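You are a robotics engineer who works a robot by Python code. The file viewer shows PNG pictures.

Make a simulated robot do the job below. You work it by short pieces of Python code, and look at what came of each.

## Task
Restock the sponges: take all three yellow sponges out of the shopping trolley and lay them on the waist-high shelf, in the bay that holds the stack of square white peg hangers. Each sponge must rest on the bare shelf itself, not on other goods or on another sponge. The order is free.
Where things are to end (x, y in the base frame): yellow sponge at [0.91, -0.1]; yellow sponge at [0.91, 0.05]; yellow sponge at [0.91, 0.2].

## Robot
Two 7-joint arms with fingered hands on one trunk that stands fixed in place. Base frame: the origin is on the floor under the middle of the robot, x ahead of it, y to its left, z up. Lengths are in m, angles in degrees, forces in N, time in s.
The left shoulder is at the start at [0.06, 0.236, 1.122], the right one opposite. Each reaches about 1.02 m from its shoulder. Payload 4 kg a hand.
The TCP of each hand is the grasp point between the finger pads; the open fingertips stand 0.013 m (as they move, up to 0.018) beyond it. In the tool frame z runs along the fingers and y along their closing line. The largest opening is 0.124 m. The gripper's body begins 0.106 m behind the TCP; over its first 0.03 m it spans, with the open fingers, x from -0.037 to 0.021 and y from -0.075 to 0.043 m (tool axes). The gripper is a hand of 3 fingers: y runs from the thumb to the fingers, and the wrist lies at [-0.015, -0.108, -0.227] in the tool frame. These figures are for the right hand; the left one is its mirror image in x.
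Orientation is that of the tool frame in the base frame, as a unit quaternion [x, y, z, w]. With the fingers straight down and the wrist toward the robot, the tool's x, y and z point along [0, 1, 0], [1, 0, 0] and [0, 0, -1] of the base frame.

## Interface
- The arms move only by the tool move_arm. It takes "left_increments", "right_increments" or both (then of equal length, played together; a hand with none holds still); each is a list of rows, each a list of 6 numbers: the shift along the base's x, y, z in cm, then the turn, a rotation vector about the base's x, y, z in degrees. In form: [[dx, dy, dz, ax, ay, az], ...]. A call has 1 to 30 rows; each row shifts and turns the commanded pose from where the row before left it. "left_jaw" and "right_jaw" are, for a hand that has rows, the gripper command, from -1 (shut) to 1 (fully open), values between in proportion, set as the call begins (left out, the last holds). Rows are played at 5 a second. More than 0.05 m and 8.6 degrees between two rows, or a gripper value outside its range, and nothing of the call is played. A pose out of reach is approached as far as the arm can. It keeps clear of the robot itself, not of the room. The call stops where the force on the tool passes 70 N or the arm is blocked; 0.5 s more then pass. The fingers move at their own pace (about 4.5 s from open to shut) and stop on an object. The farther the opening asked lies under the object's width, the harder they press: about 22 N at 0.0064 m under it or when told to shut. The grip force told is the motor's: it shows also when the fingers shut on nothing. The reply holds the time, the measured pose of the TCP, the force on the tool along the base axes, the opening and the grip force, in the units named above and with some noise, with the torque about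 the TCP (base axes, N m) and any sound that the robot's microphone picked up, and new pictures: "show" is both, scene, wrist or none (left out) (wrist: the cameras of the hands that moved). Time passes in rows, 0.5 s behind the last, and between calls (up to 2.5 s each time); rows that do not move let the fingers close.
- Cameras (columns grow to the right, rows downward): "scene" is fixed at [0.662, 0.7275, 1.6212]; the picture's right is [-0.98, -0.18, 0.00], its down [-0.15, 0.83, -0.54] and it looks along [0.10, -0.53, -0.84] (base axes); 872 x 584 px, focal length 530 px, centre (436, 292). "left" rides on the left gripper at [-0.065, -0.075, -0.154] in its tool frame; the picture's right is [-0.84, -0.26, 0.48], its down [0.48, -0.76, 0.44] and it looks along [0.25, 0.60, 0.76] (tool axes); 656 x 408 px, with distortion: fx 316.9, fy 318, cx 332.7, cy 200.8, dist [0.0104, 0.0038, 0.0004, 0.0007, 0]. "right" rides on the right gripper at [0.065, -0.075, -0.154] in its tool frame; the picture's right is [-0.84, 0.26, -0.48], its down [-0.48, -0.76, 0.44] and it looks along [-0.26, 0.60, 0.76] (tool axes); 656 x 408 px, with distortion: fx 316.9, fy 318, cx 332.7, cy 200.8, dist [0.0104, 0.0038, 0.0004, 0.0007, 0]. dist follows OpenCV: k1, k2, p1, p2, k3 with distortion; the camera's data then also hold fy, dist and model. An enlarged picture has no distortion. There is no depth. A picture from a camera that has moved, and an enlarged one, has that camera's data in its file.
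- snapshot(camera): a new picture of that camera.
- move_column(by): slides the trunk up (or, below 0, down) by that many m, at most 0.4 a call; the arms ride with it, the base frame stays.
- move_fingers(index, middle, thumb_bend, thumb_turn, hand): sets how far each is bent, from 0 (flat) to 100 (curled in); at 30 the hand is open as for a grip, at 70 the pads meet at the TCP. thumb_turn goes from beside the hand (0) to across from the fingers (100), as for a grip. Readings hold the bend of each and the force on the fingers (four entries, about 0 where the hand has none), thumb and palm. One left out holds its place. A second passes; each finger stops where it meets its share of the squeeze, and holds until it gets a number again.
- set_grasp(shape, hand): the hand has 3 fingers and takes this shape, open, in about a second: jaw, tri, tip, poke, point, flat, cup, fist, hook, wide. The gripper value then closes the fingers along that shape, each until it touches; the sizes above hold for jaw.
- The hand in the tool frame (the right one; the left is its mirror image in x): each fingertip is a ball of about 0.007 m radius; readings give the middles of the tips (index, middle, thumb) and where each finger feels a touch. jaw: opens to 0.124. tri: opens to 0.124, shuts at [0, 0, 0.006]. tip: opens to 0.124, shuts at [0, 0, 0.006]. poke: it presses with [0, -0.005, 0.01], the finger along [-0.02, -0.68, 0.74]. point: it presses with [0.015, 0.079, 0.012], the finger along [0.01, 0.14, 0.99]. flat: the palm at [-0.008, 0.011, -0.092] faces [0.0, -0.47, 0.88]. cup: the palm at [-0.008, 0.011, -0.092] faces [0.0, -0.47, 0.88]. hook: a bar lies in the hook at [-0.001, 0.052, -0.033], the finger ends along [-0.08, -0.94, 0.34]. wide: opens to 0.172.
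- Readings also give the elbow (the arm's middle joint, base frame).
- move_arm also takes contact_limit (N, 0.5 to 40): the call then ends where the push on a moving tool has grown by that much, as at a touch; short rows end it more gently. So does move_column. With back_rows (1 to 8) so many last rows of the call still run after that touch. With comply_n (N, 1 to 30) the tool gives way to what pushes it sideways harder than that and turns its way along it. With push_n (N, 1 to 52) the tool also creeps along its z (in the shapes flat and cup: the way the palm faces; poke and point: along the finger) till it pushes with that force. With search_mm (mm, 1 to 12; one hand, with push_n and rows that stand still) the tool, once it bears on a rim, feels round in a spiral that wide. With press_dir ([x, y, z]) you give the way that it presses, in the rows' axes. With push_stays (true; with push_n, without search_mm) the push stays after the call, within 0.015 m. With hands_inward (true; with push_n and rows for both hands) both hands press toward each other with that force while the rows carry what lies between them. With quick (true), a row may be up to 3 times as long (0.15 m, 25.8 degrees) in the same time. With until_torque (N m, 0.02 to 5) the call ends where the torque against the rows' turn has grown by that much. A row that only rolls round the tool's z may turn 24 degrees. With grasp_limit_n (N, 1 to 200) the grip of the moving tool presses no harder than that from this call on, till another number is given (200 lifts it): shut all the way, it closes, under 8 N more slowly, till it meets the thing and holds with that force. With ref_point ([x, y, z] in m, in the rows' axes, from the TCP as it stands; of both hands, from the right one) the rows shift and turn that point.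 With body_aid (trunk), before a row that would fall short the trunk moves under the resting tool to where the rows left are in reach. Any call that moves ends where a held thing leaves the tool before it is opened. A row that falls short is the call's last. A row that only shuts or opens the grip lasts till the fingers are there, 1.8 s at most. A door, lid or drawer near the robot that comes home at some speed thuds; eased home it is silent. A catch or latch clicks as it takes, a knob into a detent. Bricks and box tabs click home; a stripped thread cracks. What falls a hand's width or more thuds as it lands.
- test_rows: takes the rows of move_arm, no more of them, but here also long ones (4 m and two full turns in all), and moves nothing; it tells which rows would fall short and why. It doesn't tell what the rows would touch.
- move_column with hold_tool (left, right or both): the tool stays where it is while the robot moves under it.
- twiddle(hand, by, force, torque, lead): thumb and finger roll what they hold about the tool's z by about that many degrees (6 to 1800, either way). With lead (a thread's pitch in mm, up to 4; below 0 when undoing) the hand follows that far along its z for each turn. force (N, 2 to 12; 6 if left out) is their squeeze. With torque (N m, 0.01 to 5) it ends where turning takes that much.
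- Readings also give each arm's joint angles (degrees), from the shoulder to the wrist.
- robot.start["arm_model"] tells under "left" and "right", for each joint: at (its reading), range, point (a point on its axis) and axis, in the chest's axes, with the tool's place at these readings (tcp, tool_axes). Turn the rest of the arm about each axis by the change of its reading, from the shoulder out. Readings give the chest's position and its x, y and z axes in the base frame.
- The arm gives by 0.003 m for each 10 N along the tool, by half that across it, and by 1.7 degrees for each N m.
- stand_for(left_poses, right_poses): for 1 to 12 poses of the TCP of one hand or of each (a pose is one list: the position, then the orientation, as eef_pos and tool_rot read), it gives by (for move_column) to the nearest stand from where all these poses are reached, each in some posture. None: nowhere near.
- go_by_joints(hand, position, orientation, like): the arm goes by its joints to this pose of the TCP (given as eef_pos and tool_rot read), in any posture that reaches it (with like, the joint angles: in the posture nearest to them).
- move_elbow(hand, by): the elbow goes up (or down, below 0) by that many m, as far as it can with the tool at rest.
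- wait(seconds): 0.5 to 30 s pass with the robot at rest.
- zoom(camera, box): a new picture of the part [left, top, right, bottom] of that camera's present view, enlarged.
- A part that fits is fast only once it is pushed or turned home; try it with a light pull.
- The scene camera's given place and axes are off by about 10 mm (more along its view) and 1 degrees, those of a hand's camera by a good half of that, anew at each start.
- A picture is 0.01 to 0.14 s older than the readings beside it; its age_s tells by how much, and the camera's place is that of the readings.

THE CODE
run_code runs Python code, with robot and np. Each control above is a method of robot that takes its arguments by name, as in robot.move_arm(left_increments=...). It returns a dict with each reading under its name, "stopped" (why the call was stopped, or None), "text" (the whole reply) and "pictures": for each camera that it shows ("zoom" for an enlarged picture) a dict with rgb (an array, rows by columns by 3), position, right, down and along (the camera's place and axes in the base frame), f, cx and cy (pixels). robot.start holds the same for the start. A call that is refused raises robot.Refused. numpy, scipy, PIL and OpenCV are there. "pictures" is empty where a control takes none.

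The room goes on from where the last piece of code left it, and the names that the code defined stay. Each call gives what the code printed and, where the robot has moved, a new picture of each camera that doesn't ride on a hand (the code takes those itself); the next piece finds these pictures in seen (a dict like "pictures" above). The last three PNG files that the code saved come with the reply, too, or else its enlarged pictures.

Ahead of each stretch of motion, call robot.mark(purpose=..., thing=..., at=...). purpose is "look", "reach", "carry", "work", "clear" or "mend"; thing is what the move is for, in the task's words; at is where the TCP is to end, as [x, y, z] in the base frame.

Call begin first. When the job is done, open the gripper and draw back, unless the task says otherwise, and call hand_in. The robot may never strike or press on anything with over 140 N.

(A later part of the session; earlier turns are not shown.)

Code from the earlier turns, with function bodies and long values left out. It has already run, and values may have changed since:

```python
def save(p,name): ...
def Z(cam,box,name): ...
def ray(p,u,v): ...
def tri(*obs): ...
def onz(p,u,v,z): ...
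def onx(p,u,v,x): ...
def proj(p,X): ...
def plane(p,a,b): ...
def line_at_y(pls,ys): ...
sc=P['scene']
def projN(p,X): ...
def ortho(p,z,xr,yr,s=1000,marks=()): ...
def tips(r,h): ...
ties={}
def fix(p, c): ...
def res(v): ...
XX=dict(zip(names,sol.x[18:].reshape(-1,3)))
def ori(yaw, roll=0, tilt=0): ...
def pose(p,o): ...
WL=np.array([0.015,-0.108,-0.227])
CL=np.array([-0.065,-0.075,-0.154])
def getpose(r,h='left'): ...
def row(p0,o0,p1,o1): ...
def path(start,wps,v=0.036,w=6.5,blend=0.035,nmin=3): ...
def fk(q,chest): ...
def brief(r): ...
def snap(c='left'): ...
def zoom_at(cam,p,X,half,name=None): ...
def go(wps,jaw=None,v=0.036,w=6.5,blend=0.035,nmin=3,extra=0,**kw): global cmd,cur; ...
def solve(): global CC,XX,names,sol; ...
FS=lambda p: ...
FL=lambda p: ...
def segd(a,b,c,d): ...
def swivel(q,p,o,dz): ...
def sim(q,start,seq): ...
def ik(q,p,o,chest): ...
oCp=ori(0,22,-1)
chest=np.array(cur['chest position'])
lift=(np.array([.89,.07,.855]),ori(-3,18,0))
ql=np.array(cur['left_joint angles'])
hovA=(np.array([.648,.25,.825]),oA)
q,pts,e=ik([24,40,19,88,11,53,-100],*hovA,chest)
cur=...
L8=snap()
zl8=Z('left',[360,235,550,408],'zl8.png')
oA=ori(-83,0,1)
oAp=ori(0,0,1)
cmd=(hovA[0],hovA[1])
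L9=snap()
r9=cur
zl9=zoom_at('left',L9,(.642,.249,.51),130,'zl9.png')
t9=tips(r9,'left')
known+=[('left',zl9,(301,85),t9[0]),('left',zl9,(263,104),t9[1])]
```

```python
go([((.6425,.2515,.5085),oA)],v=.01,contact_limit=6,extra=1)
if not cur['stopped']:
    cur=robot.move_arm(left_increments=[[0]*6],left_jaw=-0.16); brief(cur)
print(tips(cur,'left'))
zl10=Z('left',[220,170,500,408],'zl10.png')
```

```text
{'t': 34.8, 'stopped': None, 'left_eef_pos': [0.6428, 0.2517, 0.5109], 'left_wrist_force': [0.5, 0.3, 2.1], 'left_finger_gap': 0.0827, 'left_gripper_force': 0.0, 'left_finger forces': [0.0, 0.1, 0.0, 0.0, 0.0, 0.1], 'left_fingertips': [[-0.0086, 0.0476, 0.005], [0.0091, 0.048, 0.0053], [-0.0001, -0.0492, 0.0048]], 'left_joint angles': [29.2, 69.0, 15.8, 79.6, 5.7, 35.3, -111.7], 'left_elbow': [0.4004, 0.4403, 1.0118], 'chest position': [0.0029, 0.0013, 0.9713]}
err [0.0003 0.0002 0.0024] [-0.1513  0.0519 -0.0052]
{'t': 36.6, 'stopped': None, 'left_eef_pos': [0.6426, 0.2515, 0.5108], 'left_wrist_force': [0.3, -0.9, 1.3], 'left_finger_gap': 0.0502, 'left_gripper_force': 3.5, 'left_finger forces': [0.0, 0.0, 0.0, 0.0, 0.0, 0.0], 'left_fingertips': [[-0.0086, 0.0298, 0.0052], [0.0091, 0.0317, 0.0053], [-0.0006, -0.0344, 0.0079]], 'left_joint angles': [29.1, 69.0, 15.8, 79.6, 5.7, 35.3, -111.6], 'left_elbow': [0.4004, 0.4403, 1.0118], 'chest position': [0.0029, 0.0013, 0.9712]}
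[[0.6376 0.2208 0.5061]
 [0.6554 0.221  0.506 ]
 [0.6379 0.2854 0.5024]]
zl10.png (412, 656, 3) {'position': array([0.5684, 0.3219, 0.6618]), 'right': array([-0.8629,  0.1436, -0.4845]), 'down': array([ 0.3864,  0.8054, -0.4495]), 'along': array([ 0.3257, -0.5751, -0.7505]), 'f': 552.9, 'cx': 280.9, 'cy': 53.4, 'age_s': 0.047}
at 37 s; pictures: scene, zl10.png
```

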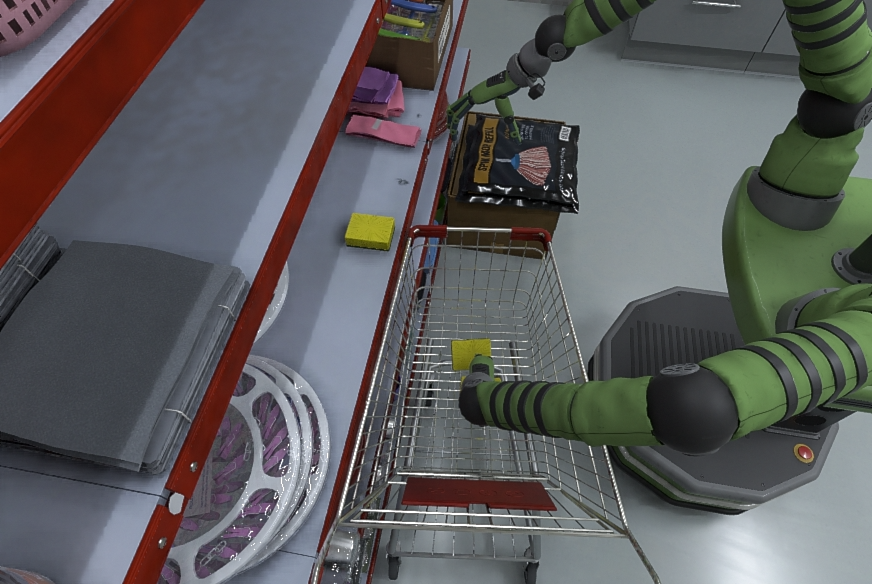

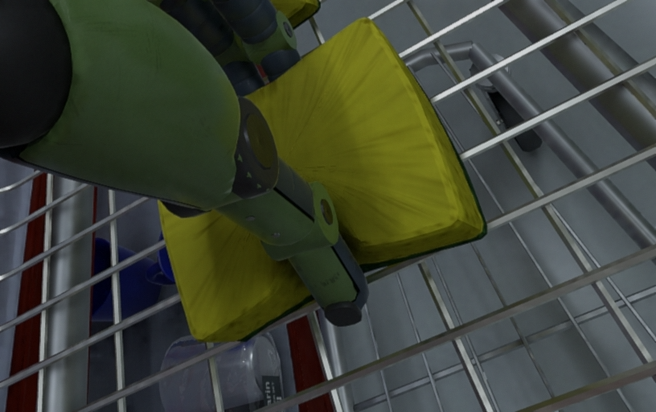

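```python
cmd=(getpose(cur)[0],oA)
robot.mark(purpose='carry',thing='yellow sponge',at=[.912,.2,.776])
wps=[((.645,.256,.66),ori(-80,0,1)),((.69,.245,.85),ori(-45,0,1)),((.91,.2,.845),oAp),((.912,.2,.792),oAp)]
rows,ps=path(cmd,wps,v=.032,blend=.03)
print(np.array([p for p,_ in ps]))
t=robot.test_rows(left_increments=rows)['text']; print(t)
if t.startswith('every row'):
    go(wps,v=.032,blend=.03)
    L11=snap(); save(L11,'l11.png')
    zs11=zoom_at('scene',FS(sc),(.89,.2,.79),70,'zs11.png')
```

```text
[[0.6426 0.2515 0.5108]
 [0.6428 0.2518 0.521 ]
 [0.6431 0.2524 0.5414]
 [0.6436 0.2533 0.5721]
 [0.6441 0.2542 0.6027]
 [0.6452 0.2549 0.6334]
 [0.6481 0.2549 0.6639]
 [0.6535 0.2539 0.694 ]
 [0.6602 0.2523 0.7239]
 [0.6672 0.2506 0.7537]
 [0.6744 0.2488 0.7835]
 [0.6828 0.2468 0.8129]
 [0.6972 0.2436 0.8367]
 [0.7207 0.2388 0.8468]
 [0.7496 0.2328 0.8484]
 [0.7796 0.2267 0.848 ]
 [0.8096 0.2205 0.8473]
 [0.8397 0.2144 0.8465]
 [0.8697 0.2083 0.8446]
 [0.8975 0.2026 0.8345]
 [0.9083 0.2006 0.8147]
 [0.9111 0.2001 0.7996]
 [0.912  0.2    0.792 ]]
every row is in reach
left fingertips at the last pose, as now bent (base frame): [[0.941, 0.192, 0.785], [0.944, 0.209, 0.785], [0.878, 0.2, 0.782]]
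{'t': 41.6, 'stopped': None, 'left_eef_pos': [0.9141, 0.1982, 0.7894], 'left_wrist_force': [0.4, 0.4, -0.3], 'left_finger_gap': 0.0518, 'left_gripper_force': 0.0, 'left_finger forces': [0.0, 0.0, 0.0, 0.0, 0.0, 0.0], 'left_fingertips': [[-0.0078, 0.0316, 0.0049], [0.0089, 0.0314, 0.0055], [-0.0002, -0.0372, 0.007]], 'left_joint angles': [-13.8, 68.5, -31.5, 45.1, 12.2, 32.2, -3.9], 'left_elbow': [0.4343, 0.2061, 1.1067], 'chest position': [0.0027, 0.0001, 0.9729]}
err [ 0.0021 -0.0018 -0.0026] [-0.081  -0.0535 -0.0007]
at 42 s; pictures: scene, l11.png, zs11.png
```

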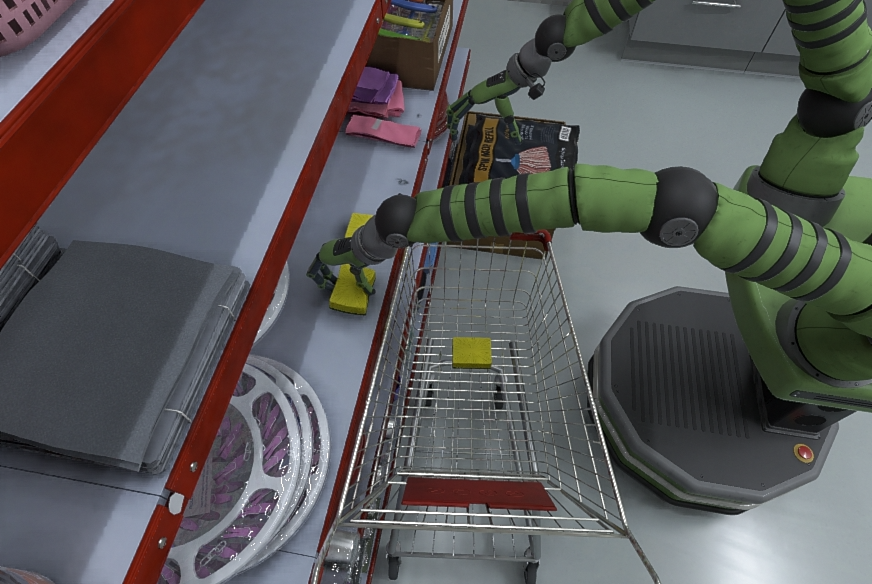

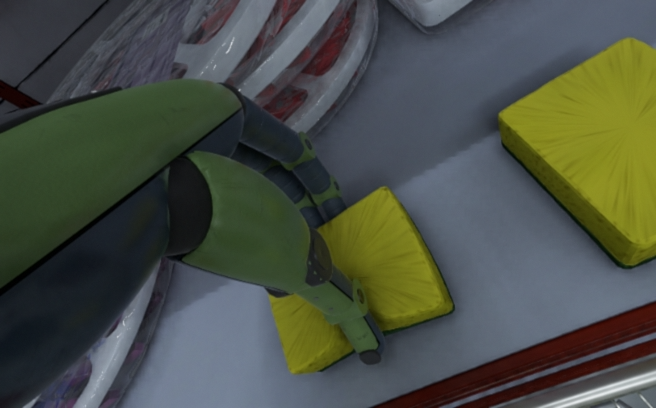

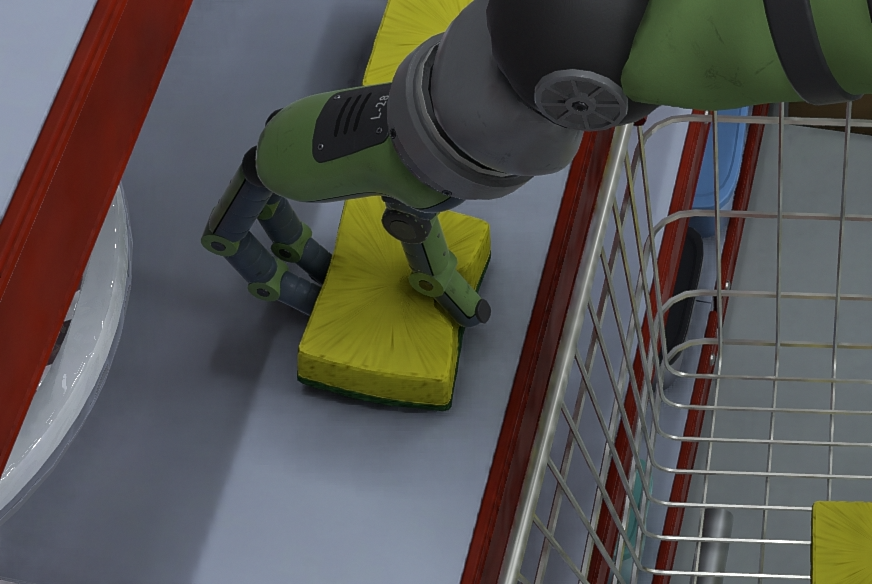

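```python
cmd=(getpose(cur)[0],oAp)
go([((.913,.2,.775),oAp)],v=.01,contact_limit=5)
robot.mark(purpose='clear',thing='yellow sponge',at=[.9,.2,.85])
cur=robot.move_arm(left_increments=[[0]*6],left_jaw=0.5); brief(cur)
zs12=zoom_at('scene',FS(sc),(.89,.2,.79),70,'zs12.png')
zs13=Z('scene',[400,305,544,401],'zs13.png')
print([proj(FS(zs13),XX['B%d'%i]) for i in range(4)])
```

```text
{'t': 42.8, 'stopped': None, 'left_eef_pos': [0.9129, 0.2003, 0.7773], 'left_wrist_force': [0.1, -0.5, 4.2], 'left_finger_gap': 0.0522, 'left_gripper_force': 0.1, 'left_finger forces': [0.0, 0.0, 0.0, 0.0, 0.1, 0.0], 'left_fingertips': [[-0.0078, 0.0316, 0.0049], [0.0092, 0.0316, 0.005], [-0.0002, -0.0372, 0.007]], 'left_joint angles': [-13.5, 68.8, -31.1, 46.1, 12.3, 30.7, -4.2], 'left_elbow': [0.4358, 0.2048, 1.1012], 'chest position': [0.0025, 0.0, 0.973]}
err [-0.0001  0.0003  0.0023] [-0.081  -0.0535 -0.0007]
{'t': 43.8, 'stopped': None, 'left_eef_pos': [0.9113, 0.2011, 0.7747], 'left_wrist_force': [-0.1, 0.5, -0.2], 'left_finger_gap': 0.0936, 'left_gripper_force': 0.0, 'left_finger forces': [0.0, 0.1, 0.1, 0.0, 0.1, 0.0], 'left_fingertips': [[-0.0085, 0.0536, 0.0051], [0.0097, 0.0531, 0.0058], [0.0004, -0.056, 0.0061]], 'left_joint angles': [-13.5, 68.9, -31.0, 46.4, 12.3, 30.4, -4.3], 'left_elbow': [0.4358, 0.2048, 1.1012], 'chest position': [0.0027, 0.0001, 0.9729]}
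zs13.png (584, 872, 3) {'position': array([0.662 , 0.7275, 1.6212]), 'right': array([-0.9845, -0.1755,  0.    ]), 'down': array([-0.1474,  0.8268, -0.5428]), 'along': array([ 0.0953, -0.5344, -0.8399]), 'f': 3208.1, 'cx': 218.0, 'cy': -77.4, 'age_s': 0.028}
[array([308.5224, 198.797 ]), array([532.7431, 183.8781]), array([553.7005, 337.2656]), array([322.6089, 352.3952])]
at 44 s; pictures: scene, zs12.png, zs13.png
```

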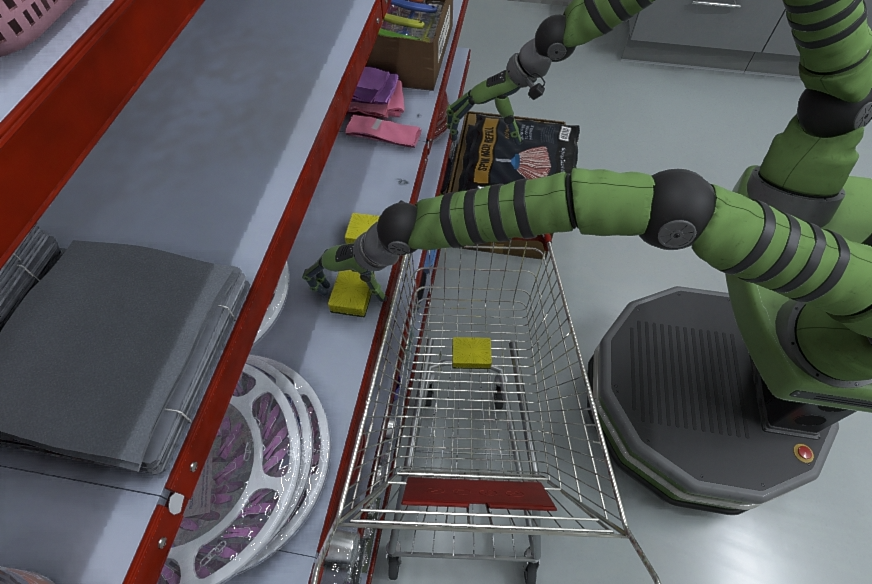

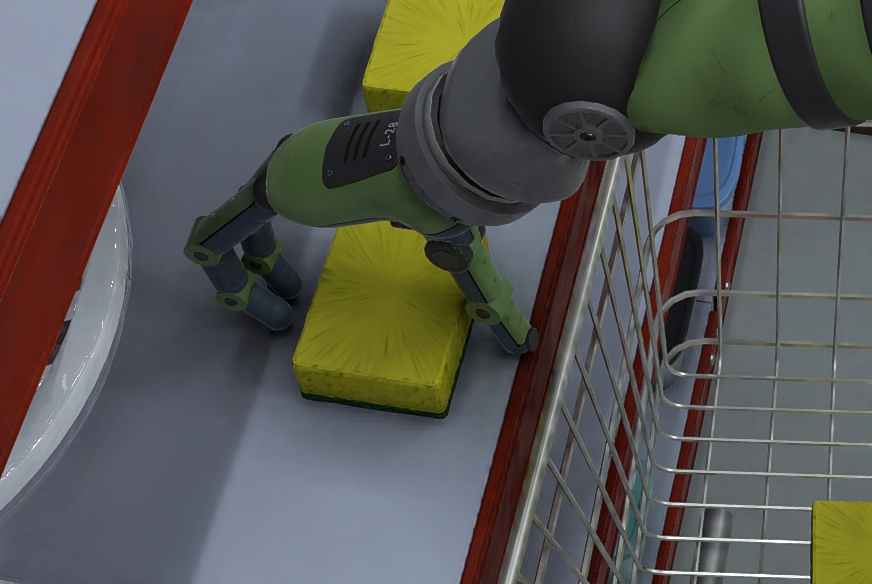

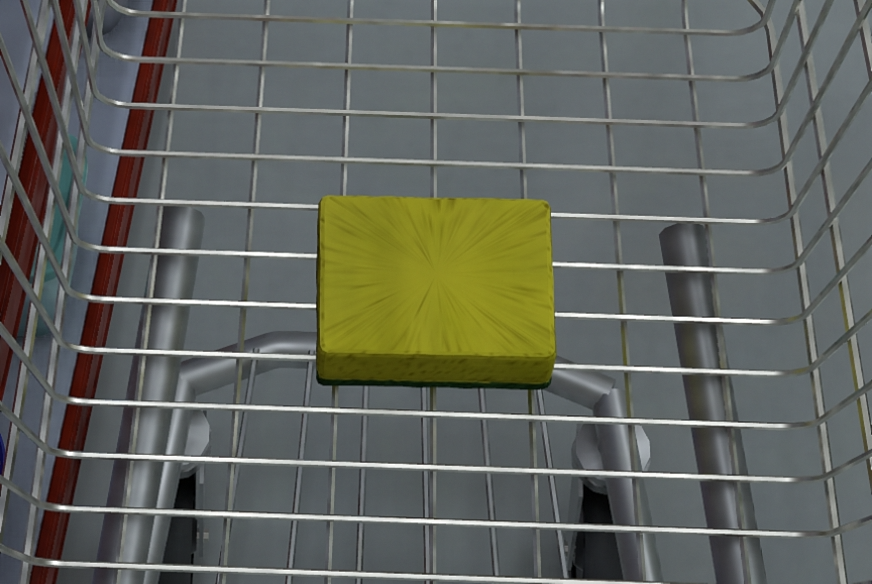

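```python
Bq=np.array([onz(FS(zs13),*uv,.52) for uv in [(320,195),(549,200),(555,355),(317,351)]]); Bc=Bq.mean(0)
d=Bq[0]-Bq[1]+Bq[3]-Bq[2]; yawB=np.degrees(np.arctan2(d[1],d[0])); print(Bc,yawB)
oB=ori(yawB-90,22,4); oBp=ori(0,22,4)
gB=np.r_[Bc[:2]-oB.apply([0,0,.006])[:2],.5115]; print(gB)
cmd=(getpose(cur)[0],oAp); chest=np.array(cur['chest position'])
w1=[((.908,.2,.825),oAp),((.86,.195,.845),ori(-10,2,1))]
w2=[((.70,.165,.83),ori(-60,14,3)),((gB[0],gB[1],.68),oB),((gB[0],gB[1],.537),oB)]
w3=[(gB,oB),((.68,.16,.67),oB),((.71,.12,.85),ori(-45,22,4)),((.905,-.09,.845),oBp),((.911,-.098,.776),oBp)]
sim(cur['left_joint angles'],cmd,w1+w2+w3)
rows=[];pp,oo=cmd
for p,o in w1+w2+w3:
    rows.append(row(pp,oo,np.array(p),o)); pp,oo=np.array(p),o
t=robot.test_rows(left_increments=rows)['text']; print(t)
rows,ps=path(cmd,w1+w2,v=.034,blend=.025)
for p,o in ps: print(p,'wrist',p+o.apply(WL),'tips x',(p+o.apply(cur['left_fingertips']))[:,0],'low',(p+o.apply(cur['left_fingertips']))[:,2].min().round(3))
```

```text
[0.6742 0.1556 0.52  ] 8.459887826551656
[0.6764 0.1563 0.5115]
   (0.908, 0.2, 0.825) [-15.  66. -32.  45.  12.  35.  -4.] elbow [0.4301 0.2077 1.1221] rim dist 0.343
   (0.86, 0.195, 0.845) [-14.  55. -22.  62.  13.  29. -19.] elbow [0.3991 0.2417 1.185 ] rim dist 0.376
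   (0.7, 0.165, 0.83) [ 11.  45.  12.  78.  17.  50. -70.] elbow [0.3663 0.369  1.1927] rim dist 0.35
   (np.float64(0.6763508499449747), np.float64(0.15633902165308525), 0.68) [ 13.  68.  13.  60.  11.  68. -85.] elbow [0.4341 0.3498 1.0559] rim dist 0.24
   (np.float64(0.6763508499449747), np.float64(0.15633902165308525), 0.537) [ 16.  85.  12.  46.  10.  67. -90.] elbow [0.4473 0.3287 0.9399] rim dist 0.136
   [0.6764 0.1563 0.5115] [ 16.  88.  11.  42.  10.  68. -91.] elbow [0.446  0.3206 0.9138] rim dist 0.114
   (0.68, 0.16, 0.67) [ 14.  69.  13.  58.  11.  69. -85.] elbow [0.4366 0.3486 1.0454] rim dist 0.233
   (0.71, 0.12, 0.85) [  8.  45.  11.  80.  23.  43. -58.] elbow [0.3643 0.3567 1.2024] rim dist 0.351
   (0.905, -0.09, 0.845) [-26.  78. -29.  32.  23.  34.  14.] elbow [0.4252 0.109  1.0761] rim dist 0.308
   (0.911, -0.098, 0.776) [-23.  85. -29.  27.  23.  31.  14.] elbow [0.4346 0.1055 1.025 ] rim dist 0.251
every row is in reach
left fingertips at the last pose, as now bent (base frame): [[0.964, -0.106, 0.779], [0.964, -0.091, 0.772], [0.855, -0.099, 0.767]]
[0.9113 0.2011 0.7747] wrist [0.7994 0.2161 0.9998] tips x [0.965  0.9645 0.8554] low 0.768
[0.9101 0.2008 0.7858] wrist [0.7982 0.2161 1.0108] tips x [0.9637 0.9633 0.8542] low 0.779
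[0.9054 0.2    0.8075] wrist [0.7938 0.2172 1.0326] tips x [0.959  0.9588 0.8496] low 0.8
[0.8844 0.1975 0.8323] wrist [0.7748 0.2263 1.0573] tips x [0.9371 0.9382 0.8287] low 0.825
[0.858  0.1941 0.8416] wrist [0.7537 0.2397 1.0663] tips x [0.9089 0.912  0.8032] low 0.835
[0.8363 0.1905 0.8425] wrist [0.7401 0.2524 1.0669] tips x [0.8848 0.8898 0.7829] low 0.836
[0.8164 0.1868 0.8409] wrist [0.7303 0.2641 1.0646] tips x [0.8619 0.8687 0.7651] low 0.834
[0.7966 0.1831 0.8391] wrist [0.7222 0.2745 1.0616] tips x [0.8386 0.8472 0.7479] low 0.832
[0.7769 0.1794 0.8372] wrist [0.7157 0.2836 1.0582] tips x [0.8149 0.825  0.7313] low 0.83
[0.7571 0.1757 0.8354] wrist [0.7104 0.2911 1.0543] tips x [0.7906 0.8023 0.7153] low 0.828
[0.7374 0.172  0.8335] wrist [0.7062 0.2969 1.0499] tips x [0.766  0.779  0.6997] low 0.826
[0.7181 0.1683 0.8303] wrist [0.7035 0.301  1.0439] tips x [0.7415 0.7557 0.6849] low 0.822
[0.7021 0.165  0.8171] wrist [0.7061 0.303  1.0277] tips x [0.7202 0.7352 0.6738] low 0.808
[0.6934 0.1625 0.7864] wrist [0.717  0.3029 0.9941] tips x [0.7062 0.7219 0.6697] low 0.778
[0.6879 0.1606 0.7535] wrist [0.7294 0.3011 0.9583] tips x [0.6963 0.7124 0.6684] low 0.744
[0.6828 0.1587 0.7205] wrist [0.7414 0.2978 0.922 ] tips x [0.6867 0.703  0.6674] low 0.711
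[0.6786 0.1571 0.6874] wrist [0.7513 0.294  0.8859] tips x [0.6787 0.6951 0.6667] low 0.678
[0.6767 0.1564 0.654 ] wrist [0.7556 0.2919 0.8511] tips x [0.6751 0.6915 0.6663] low 0.644
[0.6764 0.1563 0.6206] wrist [0.7562 0.2916 0.8174] tips x [0.6746 0.691  0.6663] low 0.611
[0.6764 0.1563 0.5871] wrist [0.7563 0.2916 0.784 ] tips x [0.6745 0.691  0.6663] low 0.577
[0.6764 0.1563 0.5621] wrist [0.7563 0.2916 0.7589] tips x [0.6745 0.691  0.6663] low 0.552
[0.6764 0.1563 0.5454] wrist [0.7563 0.2916 0.7422] tips x [0.6745 0.691  0.6663] low 0.536
[0.6764 0.1563 0.537 ] wrist [0.7563 0.2916 0.7338] tips x [0.6745 0.691  0.6663] low 0.527
at 44 s; pictures: scene
```

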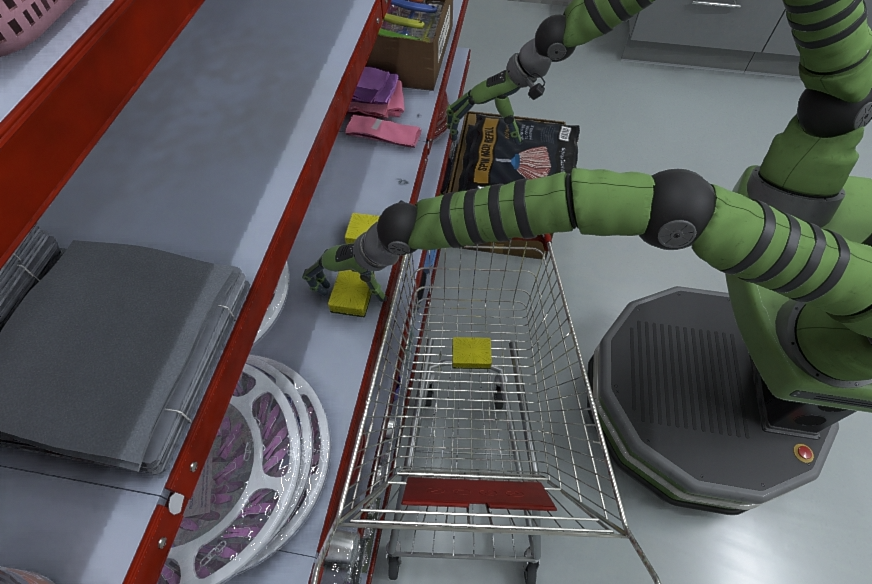

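```python
robot.mark(purpose='clear',thing='yellow sponge',at=[.903,.2,.825])
go([((.903,.2,.825),oAp)],v=.034)
robot.mark(purpose='reach',thing='yellow sponge',at=[float(v) for v in gB])
go([((.86,.195,.84),ori(-10,2,1))]+w2,v=.036,blend=.03)
print(tips(cur,'left'))
L14=snap(); r14=cur
zl14=zoom_at('left',L14,Bc,130,'zl14.png')
print([proj(FL(zl14),X).round() for X in Bq])
```

```text
{'t': 45.3, 'stopped': None, 'left_eef_pos': [0.9045, 0.1994, 0.8252], 'left_wrist_force': [-1.0, 0.4, 0.1], 'left_finger_gap': 0.0936, 'left_gripper_force': 0.1, 'left_finger forces': [0.0, 0.1, 0.0, 0.0, 0.0, 0.1], 'left_fingertips': [[-0.0085, 0.0536, 0.0051], [0.0097, 0.0531, 0.0058], [-0.0003, -0.0552, 0.0061]], 'left_joint angles': [-16.6, 64.7, -34.0, 48.6, 14.3, 33.5, -5.2], 'left_elbow': [0.426, 0.2048, 1.1335], 'chest position': [0.0034, -0.0001, 0.9717]}
err [ 0.0015 -0.0006  0.0002] [-0.081  -0.0535 -0.0007]
{'t': 50.0, 'stopped': None, 'left_eef_pos': [0.6758, 0.1562, 0.5375], 'left_wrist_force': [-0.9, 0.2, -0.2], 'left_finger_gap': 0.0936, 'left_gripper_force': 0.1, 'left_finger forces': [0.0, 0.0, 0.0, 0.0, 0.0, 0.1], 'left_fingertips': [[-0.0085, 0.0536, 0.0051], [0.0097, 0.0531, 0.0058], [-0.0003, -0.0552, 0.0061]], 'left_joint angles': [15.1, 83.1, 10.5, 48.3, 11.5, 66.1, -90.9], 'left_elbow': [0.4474, 0.3306, 0.9453], 'chest position': [0.0033, 0.0002, 0.9721]}
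err [-0.0006 -0.0001  0.0005] [ 0.1021 -0.0559  0.3654]
[[0.6743 0.1018 0.5396]
 [0.6908 0.1043 0.5321]
 [0.6649 0.2099 0.5282]]
[array([218., 176.]), array([420., 115.]), array([495., 260.]), array([240., 345.])]
at 50 s; pictures: scene, zl14.png
```

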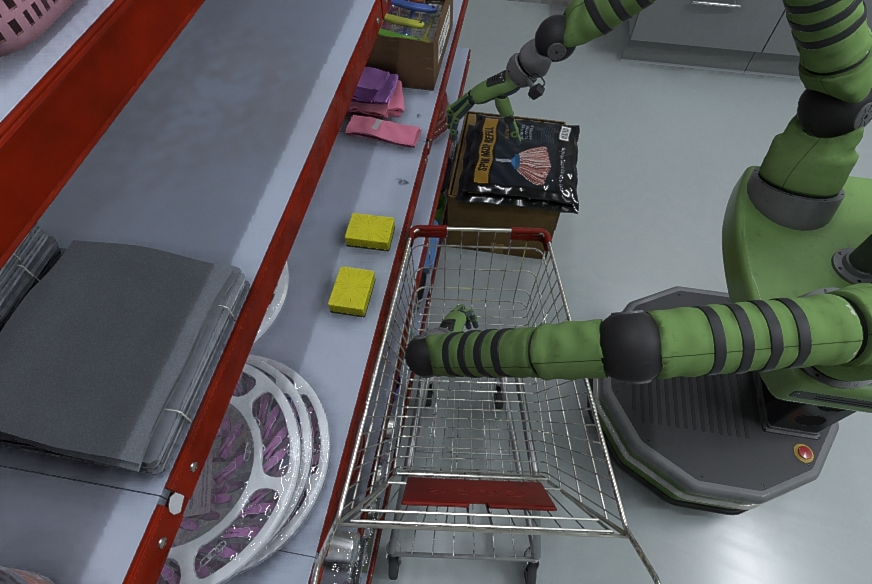

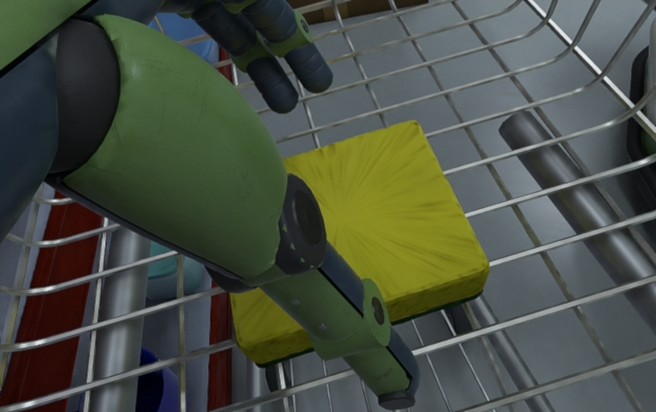

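```python
go([((gB[0]+.0005,gB[1]+.0005,.5115),oB)],v=.01,contact_limit=6)
if not cur['stopped']:
    cur=robot.move_arm(left_increments=[[0]*6],left_jaw=-0.17); brief(cur)
print(tips(cur,'left'))
zl15=Z('left',[220,170,500,408],'zl15.png')
wps=[((.68,.158,.66),oB),((.705,.125,.85),ori(-48,22,4)),((.895,-.04,.85),ori(-8,22,4)),((.911,-.098,.83),oBp),((.912,-.098,.794),oBp)]
rows,ps=path(cmd,wps,v=.032,blend=.025)
rt=tips(cur,'right'); print(rt)
for p,o in ps: print(p,'wrist',p+o.apply(WL),'cam',p+o.apply(CL),'d right',np.linalg.norm(rt-p,axis=1).min().round(3))
print(robot.test_rows(left_increments=rows)['text'])
```

```text
{'t': 51.6, 'stopped': None, 'left_eef_pos': [0.6761, 0.1574, 0.5128], 'left_wrist_force': [-0.3, -0.6, -0.2], 'left_finger_gap': 0.0936, 'left_gripper_force': 0.1, 'left_finger forces': [0.0, 0.1, 0.0, 0.0, 0.0, 0.0], 'left_fingertips': [[-0.0085, 0.0536, 0.0051], [0.0097, 0.0531, 0.0058], [-0.0003, -0.0552, 0.0061]], 'left_joint angles': [15.5, 86.6, 10.4, 44.2, 11.1, 66.9, -91.7], 'left_elbow': [0.4496, 0.3228, 0.9226], 'chest position': [0.0033, 0.0002, 0.9721]}
err [-0.0008  0.0006  0.0013] [ 0.1927 -0.0539  0.2318]
{'t': 53.2, 'stopped': None, 'left_eef_pos': [0.6762, 0.1573, 0.5126], 'left_wrist_force': [0.3, -0.1, 2.5], 'left_finger_gap': 0.0517, 'left_gripper_force': 6.6, 'left_finger forces': [0.0, 0.0, 0.0, 0.0, 0.0, 0.0], 'left_fingertips': [[-0.0085, 0.0309, 0.0051], [0.0084, 0.033, 0.0038], [-0.0001, -0.0331, 0.0074]], 'left_joint angles': [15.5, 86.7, 10.4, 44.1, 11.1, 66.9, -91.7], 'left_elbow': [0.4465, 0.3231, 0.9211], 'chest position': [0.0032, 0.0002, 0.9721]}
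[[0.6713 0.1252 0.5132]
 [0.6876 0.1253 0.5082]
 [0.6684 0.189  0.5035]]
zl15.png (412, 656, 3) {'position': array([0.6585, 0.2417, 0.6741]), 'right': array([-0.9838,  0.097 , -0.1506]), 'down': array([ 0.1714,  0.754 , -0.6341]), 'along': array([ 0.052 , -0.6496, -0.7584]), 'f': 552.9, 'cx': 280.9, 'cy': 53.4, 'age_s': 0.037}
[[ 0.7776 -0.189   0.8327]
 [ 0.778  -0.2064  0.8328]
 [ 0.6395 -0.1974  0.8364]]
[0.6769 0.1568 0.5115] wrist [0.7568 0.2921 0.7083] cam [0.6616 0.242  0.673 ] d right 0.482
[0.6771 0.1569 0.5219] wrist [0.757  0.2922 0.7187] cam [0.6618 0.2421 0.6834] d right 0.475
[0.6775 0.1571 0.5426] wrist [0.7574 0.2923 0.7394] cam [0.6622 0.2422 0.7041] d right 0.462
[0.6782 0.1573 0.5737] wrist [0.7581 0.2926 0.7705] cam [0.6629 0.2425 0.7352] d right 0.443
[0.6788 0.1575 0.6048] wrist [0.7587 0.2928 0.8017] cam [0.6635 0.2427 0.7663] d right 0.426
[0.6797 0.1574 0.636 ] wrist [0.7587 0.2932 0.8328] cam [0.6639 0.2425 0.7974] d right 0.409
[0.6817 0.1556 0.6669] wrist [0.7558 0.2941 0.8638] cam [0.6628 0.24   0.8284] d right 0.394
[0.685  0.1513 0.6976] wrist [0.7485 0.2951 0.8944] cam [0.6598 0.2341 0.8591] d right 0.378
[0.689  0.1462 0.728 ] wrist [0.739  0.2951 0.9249] cam [0.6563 0.2263 0.8895] d right 0.362
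[0.693  0.1409 0.7584] wrist [0.7288 0.2939 0.9553] cam [0.6529 0.2176 0.9199] d right 0.349
[0.697  0.1356 0.7888] wrist [0.7184 0.2912 0.9857] cam [0.65   0.2082 0.9503] d right 0.337
[0.7019 0.1295 0.8189] wrist [0.7082 0.2865 1.0158] cam [0.6481 0.1973 0.9804] d right 0.328
[0.7143 0.1173 0.8431] wrist [0.7036 0.274  1.0399] cam [0.6535 0.1789 1.0046] d right 0.313
[0.7369 0.0973 0.8495] wrist [0.7107 0.2522 1.0463] cam [0.6703 0.1525 1.011 ] d right 0.29
[0.7604 0.0769 0.85  ] wrist [0.7207 0.2289 1.0468] cam [0.6892 0.1261 1.0115] d right 0.267
[0.7839 0.0565 0.85  ] wrist [0.7313 0.2045 1.0468] cam [0.7087 0.0994 1.0115] d right 0.246
[0.8074 0.0361 0.85  ] wrist [0.7422 0.179  1.0468] cam [0.7288 0.0723 1.0115] d right 0.228
[0.8309 0.0157 0.85  ] wrist [0.7536 0.1525 1.0468] cam [0.7495 0.045  1.0115] d right 0.212
[ 0.8543 -0.0048  0.85  ] wrist [0.7655 0.1249 1.0468] cam [0.7707 0.0174 1.0115] d right 0.2
[ 0.8769 -0.0261  0.8492] wrist [0.7773 0.0954 1.046 ] cam [ 0.7917 -0.0112  1.0107] d right 0.192
[ 0.8948 -0.051   0.8448] wrist [0.7855 0.0618 1.0416] cam [ 0.8087 -0.0432  1.0063] d right 0.182
[ 0.9053 -0.0779  0.8336] wrist [0.7883 0.0269 1.0304] cam [ 0.8188 -0.0762  0.9951] d right 0.169
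[ 0.9099 -0.0926  0.8165] wrist [0.7892 0.0079 1.0134] cam [ 0.8234 -0.094   0.978 ] d right 0.165
[ 0.9115 -0.0968  0.8017] wrist [0.7897 0.0025 0.9985] cam [ 0.825  -0.0991  0.9632] d right 0.166
[ 0.912 -0.098  0.794] wrist [0.79   0.0009 0.9908] cam [ 0.8255 -0.1006  0.9555] d right 0.167
every row is in reach
left fingertips at the last pose, as now bent (base frame): [[0.942, -0.107, 0.795], [0.945, -0.091, 0.79], [0.879, -0.101, 0.785]]
at 53 s; pictures: scene, zl15.png
```

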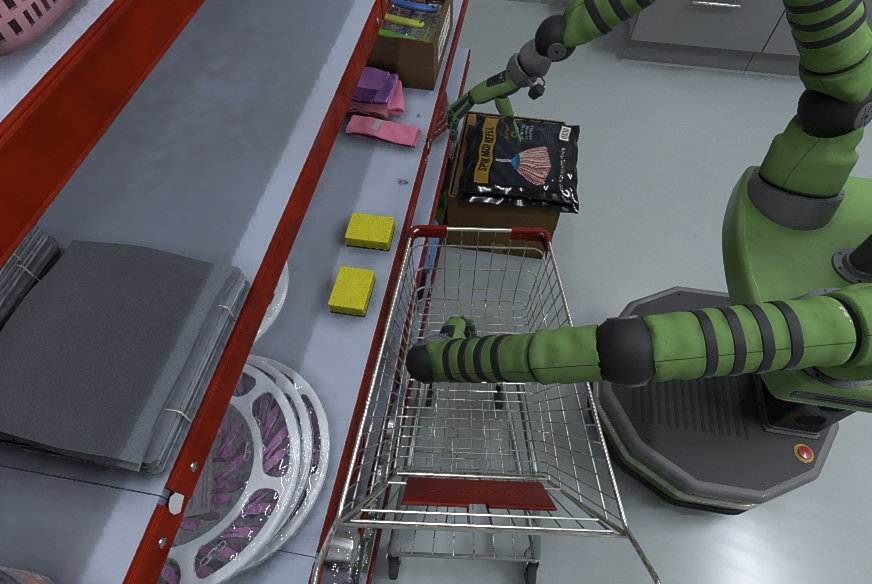

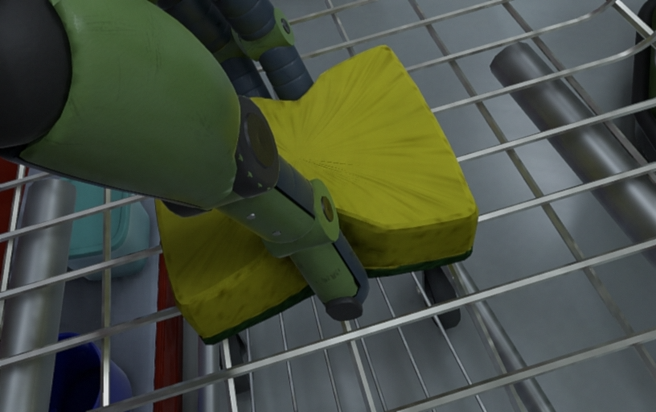

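```python
robot.mark(purpose='carry',thing='yellow sponge',at=[.912,-.098,.778])
go([((.678,.1575,.56),oB)],v=.014)
print(tips(cur,'left'))
zl16=Z('left',[220,170,500,408],'zl16.png')
```

```text
{'t': 55.0, 'stopped': None, 'left_eef_pos': [0.6766, 0.1585, 0.5603], 'left_wrist_force': [-0.8, 0.4, 0.9], 'left_finger_gap': 0.0513, 'left_gripper_force': 2.1, 'left_finger forces': [0.0, 0.0, 0.0, 0.0, 0.0, 0.0], 'left_fingertips': [[-0.0085, 0.0309, 0.0051], [0.0088, 0.0325, 0.0046], [0.0006, -0.034, 0.0067]], 'left_joint angles': [15.0, 80.1, 11.0, 51.0, 11.3, 66.1, -90.0], 'left_elbow': [0.4462, 0.3348, 0.9676], 'chest position': [0.0033, 0.0002, 0.9721]}
err [-0.0014  0.001   0.0003] [ 0.1021 -0.0559  0.3654]
[[0.6717 0.1264 0.5609]
 [0.688  0.1269 0.555 ]
 [0.6695 0.1913 0.5516]]
zl16.png (412, 656, 3) {'position': array([0.6607, 0.2424, 0.7226]), 'right': array([-0.9836,  0.0989, -0.1508]), 'down': array([ 0.1729,  0.754 , -0.6338]), 'along': array([ 0.051 , -0.6495, -0.7587]), 'f': 552.9, 'cx': 280.9, 'cy': 53.4, 'age_s': 0.04}
at 55 s; pictures: scene, zl16.png
```

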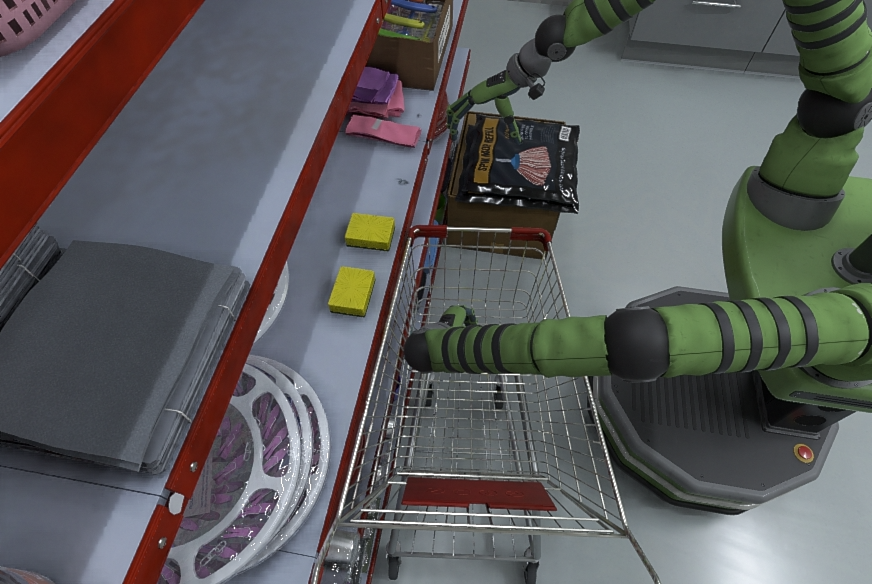

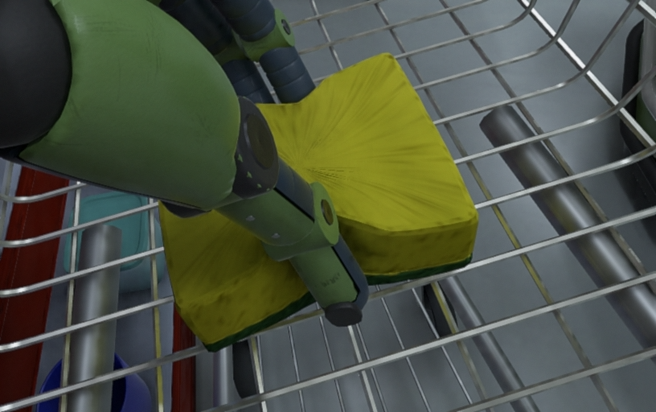

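```python
wps[-1]=((.912,-.098,.798),oBp)
go(wps,v=.032,blend=.025)
L17=snap(); save(L17,'l17.png')
zs17=zoom_at('scene',FS(sc),(.89,-.1,.79),60,'zs17.png')
```

```text
{'t': 60.9, 'stopped': None, 'left_eef_pos': [0.9119, -0.0989, 0.7991], 'left_wrist_force': [0.4, 0.3, 0.7], 'left_finger_gap': 0.0505, 'left_gripper_force': 0.2, 'left_finger forces': [0.0, 0.1, 0.0, 0.0, 0.1, 0.0], 'left_fingertips': [[-0.0083, 0.0321, 0.0053], [0.0093, 0.0315, 0.0051], [0.0003, -0.0348, 0.007]], 'left_joint angles': [-23.7, 82.0, -27.2, 28.3, 20.1, 32.5, 14.9], 'left_elbow': [0.4336, 0.1104, 1.0409], 'chest position': [0.0016, -0.0017, 0.9718]}
err [-0.0001 -0.0009  0.0011] [-0.0323  0.0412  0.0252]
at 61 s; pictures: scene, l17.png, zs17.png
```

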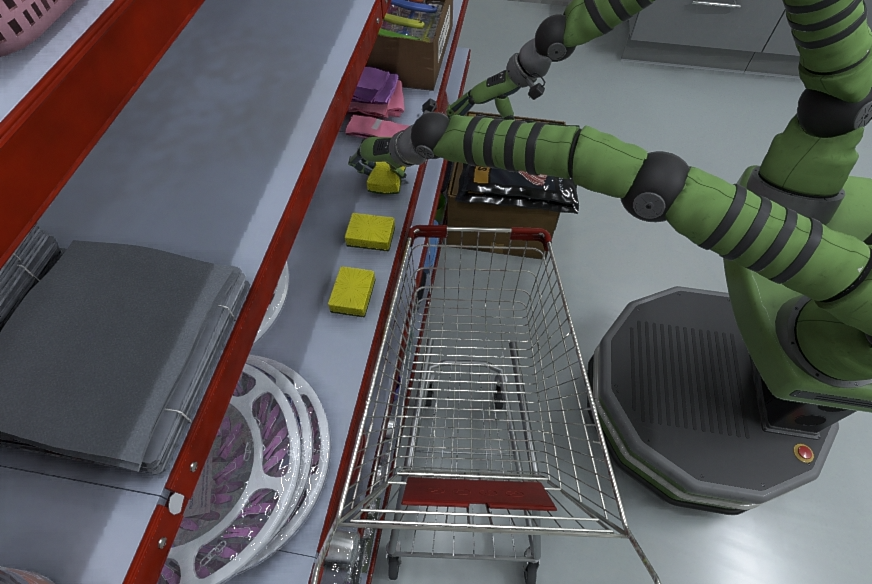

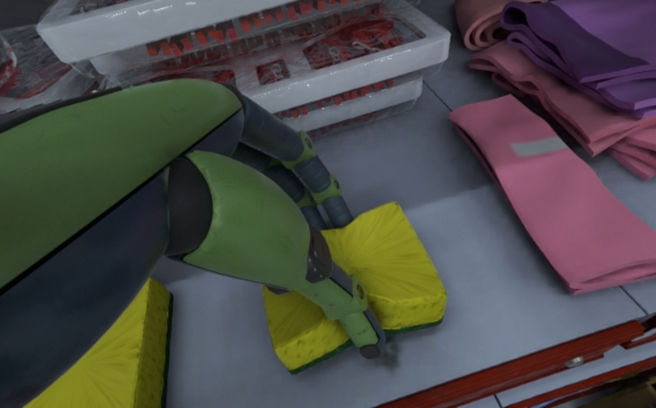

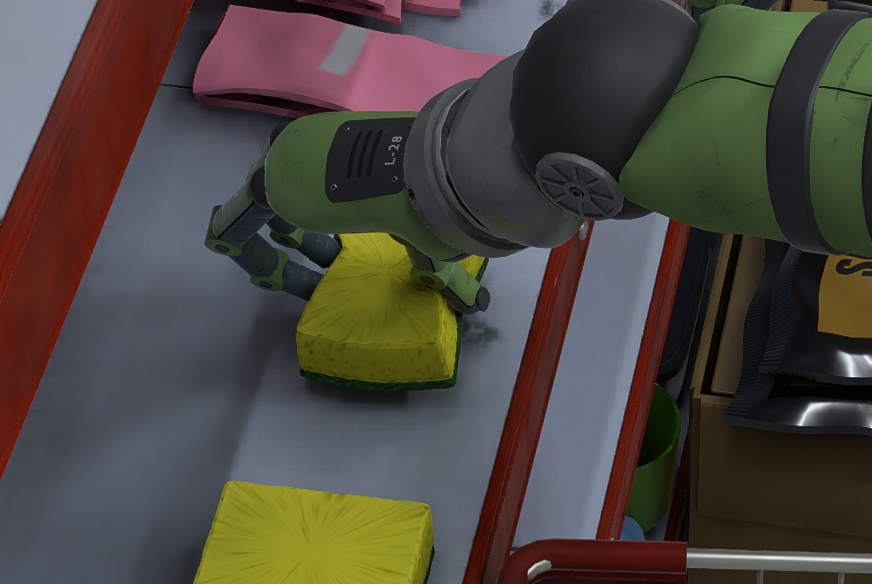

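```python
go([((.912,-.098,.779),oBp)],v=.01,contact_limit=5)
robot.mark(purpose='clear',thing='yellow sponge',at=[.70,.14,.90])
cur=robot.move_arm(left_increments=[[0]*6],left_jaw=0.5); brief(cur)
L18=snap(); save(L18,'l18.png')
cmd=(getpose(cur)[0],oBp)
wps=[((.908,-.09,.845),oBp),((.70,.14,.90),ori(0,8,2))]
rows,ps=path(cmd,wps,blend=.02)
print(np.array([p for p,_ in ps])[:6])
t=robot.test_rows(left_increments=rows)['text']; print(t)
if cur['left_finger_gap']>.085 and t.startswith('every row'):
    go(wps,jaw=1,blend=.02)
zf=Z('scene',[250,120,520,330],'zf.png')
```

```text
{'t': 62.4, 'stopped': None, 'left_eef_pos': [0.9112, -0.0988, 0.7821], 'left_wrist_force': [0.0, -1.0, 2.3], 'left_finger_gap': 0.0507, 'left_gripper_force': 0.5, 'left_finger forces': [0.0, 0.1, 0.0, 0.0, 0.0, 0.1], 'left_fingertips': [[-0.0083, 0.0321, 0.0053], [0.0093, 0.0315, 0.0051], [-0.0007, -0.0352, 0.0068]], 'left_joint angles': [-23.2, 83.0, -26.7, 28.9, 20.2, 30.8, 14.3], 'left_elbow': [0.4356, 0.1065, 1.0361], 'chest position': [0.0015, -0.0017, 0.9719]}
err [-0.0008 -0.0008  0.0031] [-0.0267  0.0103 -0.1339]
{'t': 63.4, 'stopped': None, 'left_eef_pos': [0.9116, -0.0981, 0.7801], 'left_wrist_force': [0.1, -0.3, 0.0], 'left_finger_gap': 0.0931, 'left_gripper_force': 0.0, 'left_finger forces': [0.0, 0.0, 0.0, 0.1, 0.0, 0.0], 'left_fingertips': [[-0.0073, 0.0536, 0.0052], [0.0091, 0.0542, 0.0033], [-0.0002, -0.055, 0.0055]], 'left_joint angles': [-23.2, 83.0, -26.7, 28.9, 20.2, 30.8, 14.3], 'left_elbow': [0.4343, 0.1064, 1.0316], 'chest position': [0.0017, -0.0017, 0.9718]}
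[[ 0.9116 -0.0981  0.7801]
 [ 0.9109 -0.0966  0.7918]
 [ 0.9093 -0.0933  0.8151]
 [ 0.8982 -0.0794  0.8442]
 [ 0.8755 -0.054   0.8536]
 [ 0.8521 -0.0282  0.8598]]
every row is in reach
left fingertips at the last pose, as now bent (base frame): [[0.754, 0.132, 0.897], [0.754, 0.149, 0.896], [0.645, 0.14, 0.892]]
{'t': 67.3, 'stopped': None, 'left_eef_pos': [0.7, 0.1382, 0.9011], 'left_wrist_force': [0.5, 0.3, -0.3], 'left_finger_gap': 0.1169, 'left_gripper_force': 0.1, 'left_finger forces': [0.0, 0.1, 0.0, 0.0, 0.0, 0.0], 'left_fingertips': [[-0.0072, 0.0692, 0.0052], [0.0088, 0.0692, 0.0051], [-0.0003, -0.0693, 0.0026]], 'left_joint angles': [-38.7, 33.1, -37.6, 102.1, 11.1, 13.1, -2.0], 'left_elbow': [0.2649, 0.219, 1.3167], 'chest position': [0.0011, -0.0013, 0.9718]}
err [ 0.     -0.0018  0.0011] [-0.032   0.1288 -0.0322]
zf.png (584, 872, 3) {'position': array([0.662 , 0.7275, 1.6212]), 'right': array([-0.9845, -0.1755,  0.    ]), 'down': array([-0.1474,  0.8268, -0.5428]), 'along': array([ 0.0953, -0.5344, -0.8399]), 'f': 1473.3, 'cx': 577.8, 'cy': 478.3, 'age_s': 0.021}
at 68 s; pictures: scene, l18.png, zf.png
```

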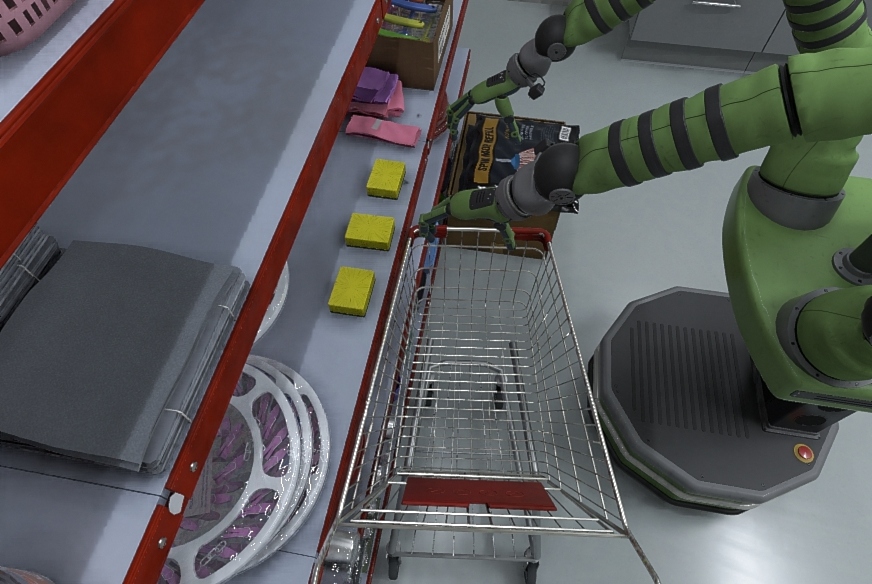

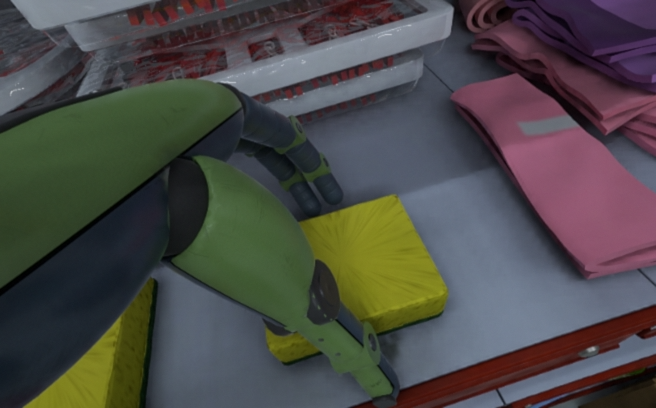

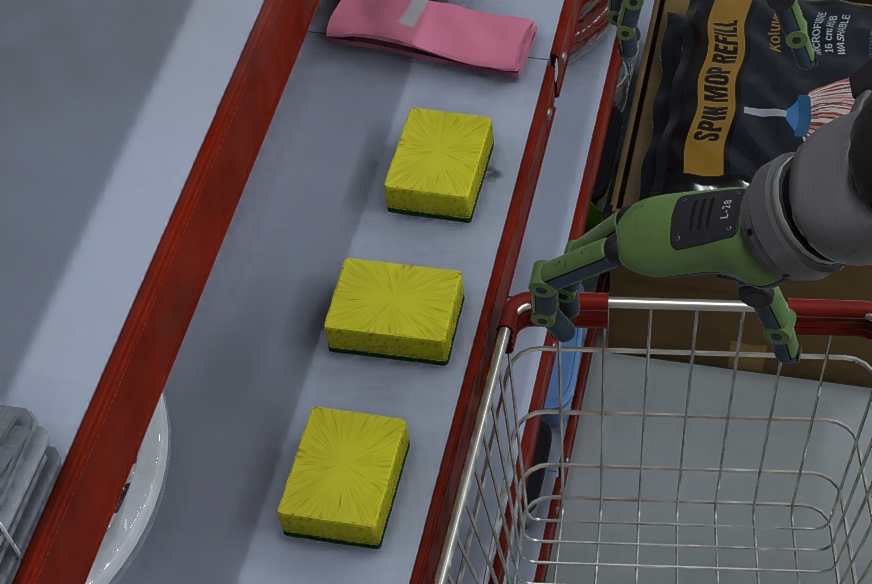

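```python
for c in [[(411,108),(493,117),(469,197),(384,186)],[(345,258),(462,271),(447,340),(324,326)],[(314,406),(407,418),(377,526),(277,512)]]:
    q=np.array([onz(FS(zf),*uv,.782) for uv in c]); print(q.mean(0),'min x',q[:,0].min().round(3))
```

```text
[ 0.9136 -0.1044  0.782 ] min x 0.88
[0.9135 0.048  0.782 ] min x 0.867
[0.9132 0.1962 0.782 ] min x 0.879
at 68 s; pictures: none, as the robot has not moved
```

Request:
hand_in()

```text
Handed in.
```

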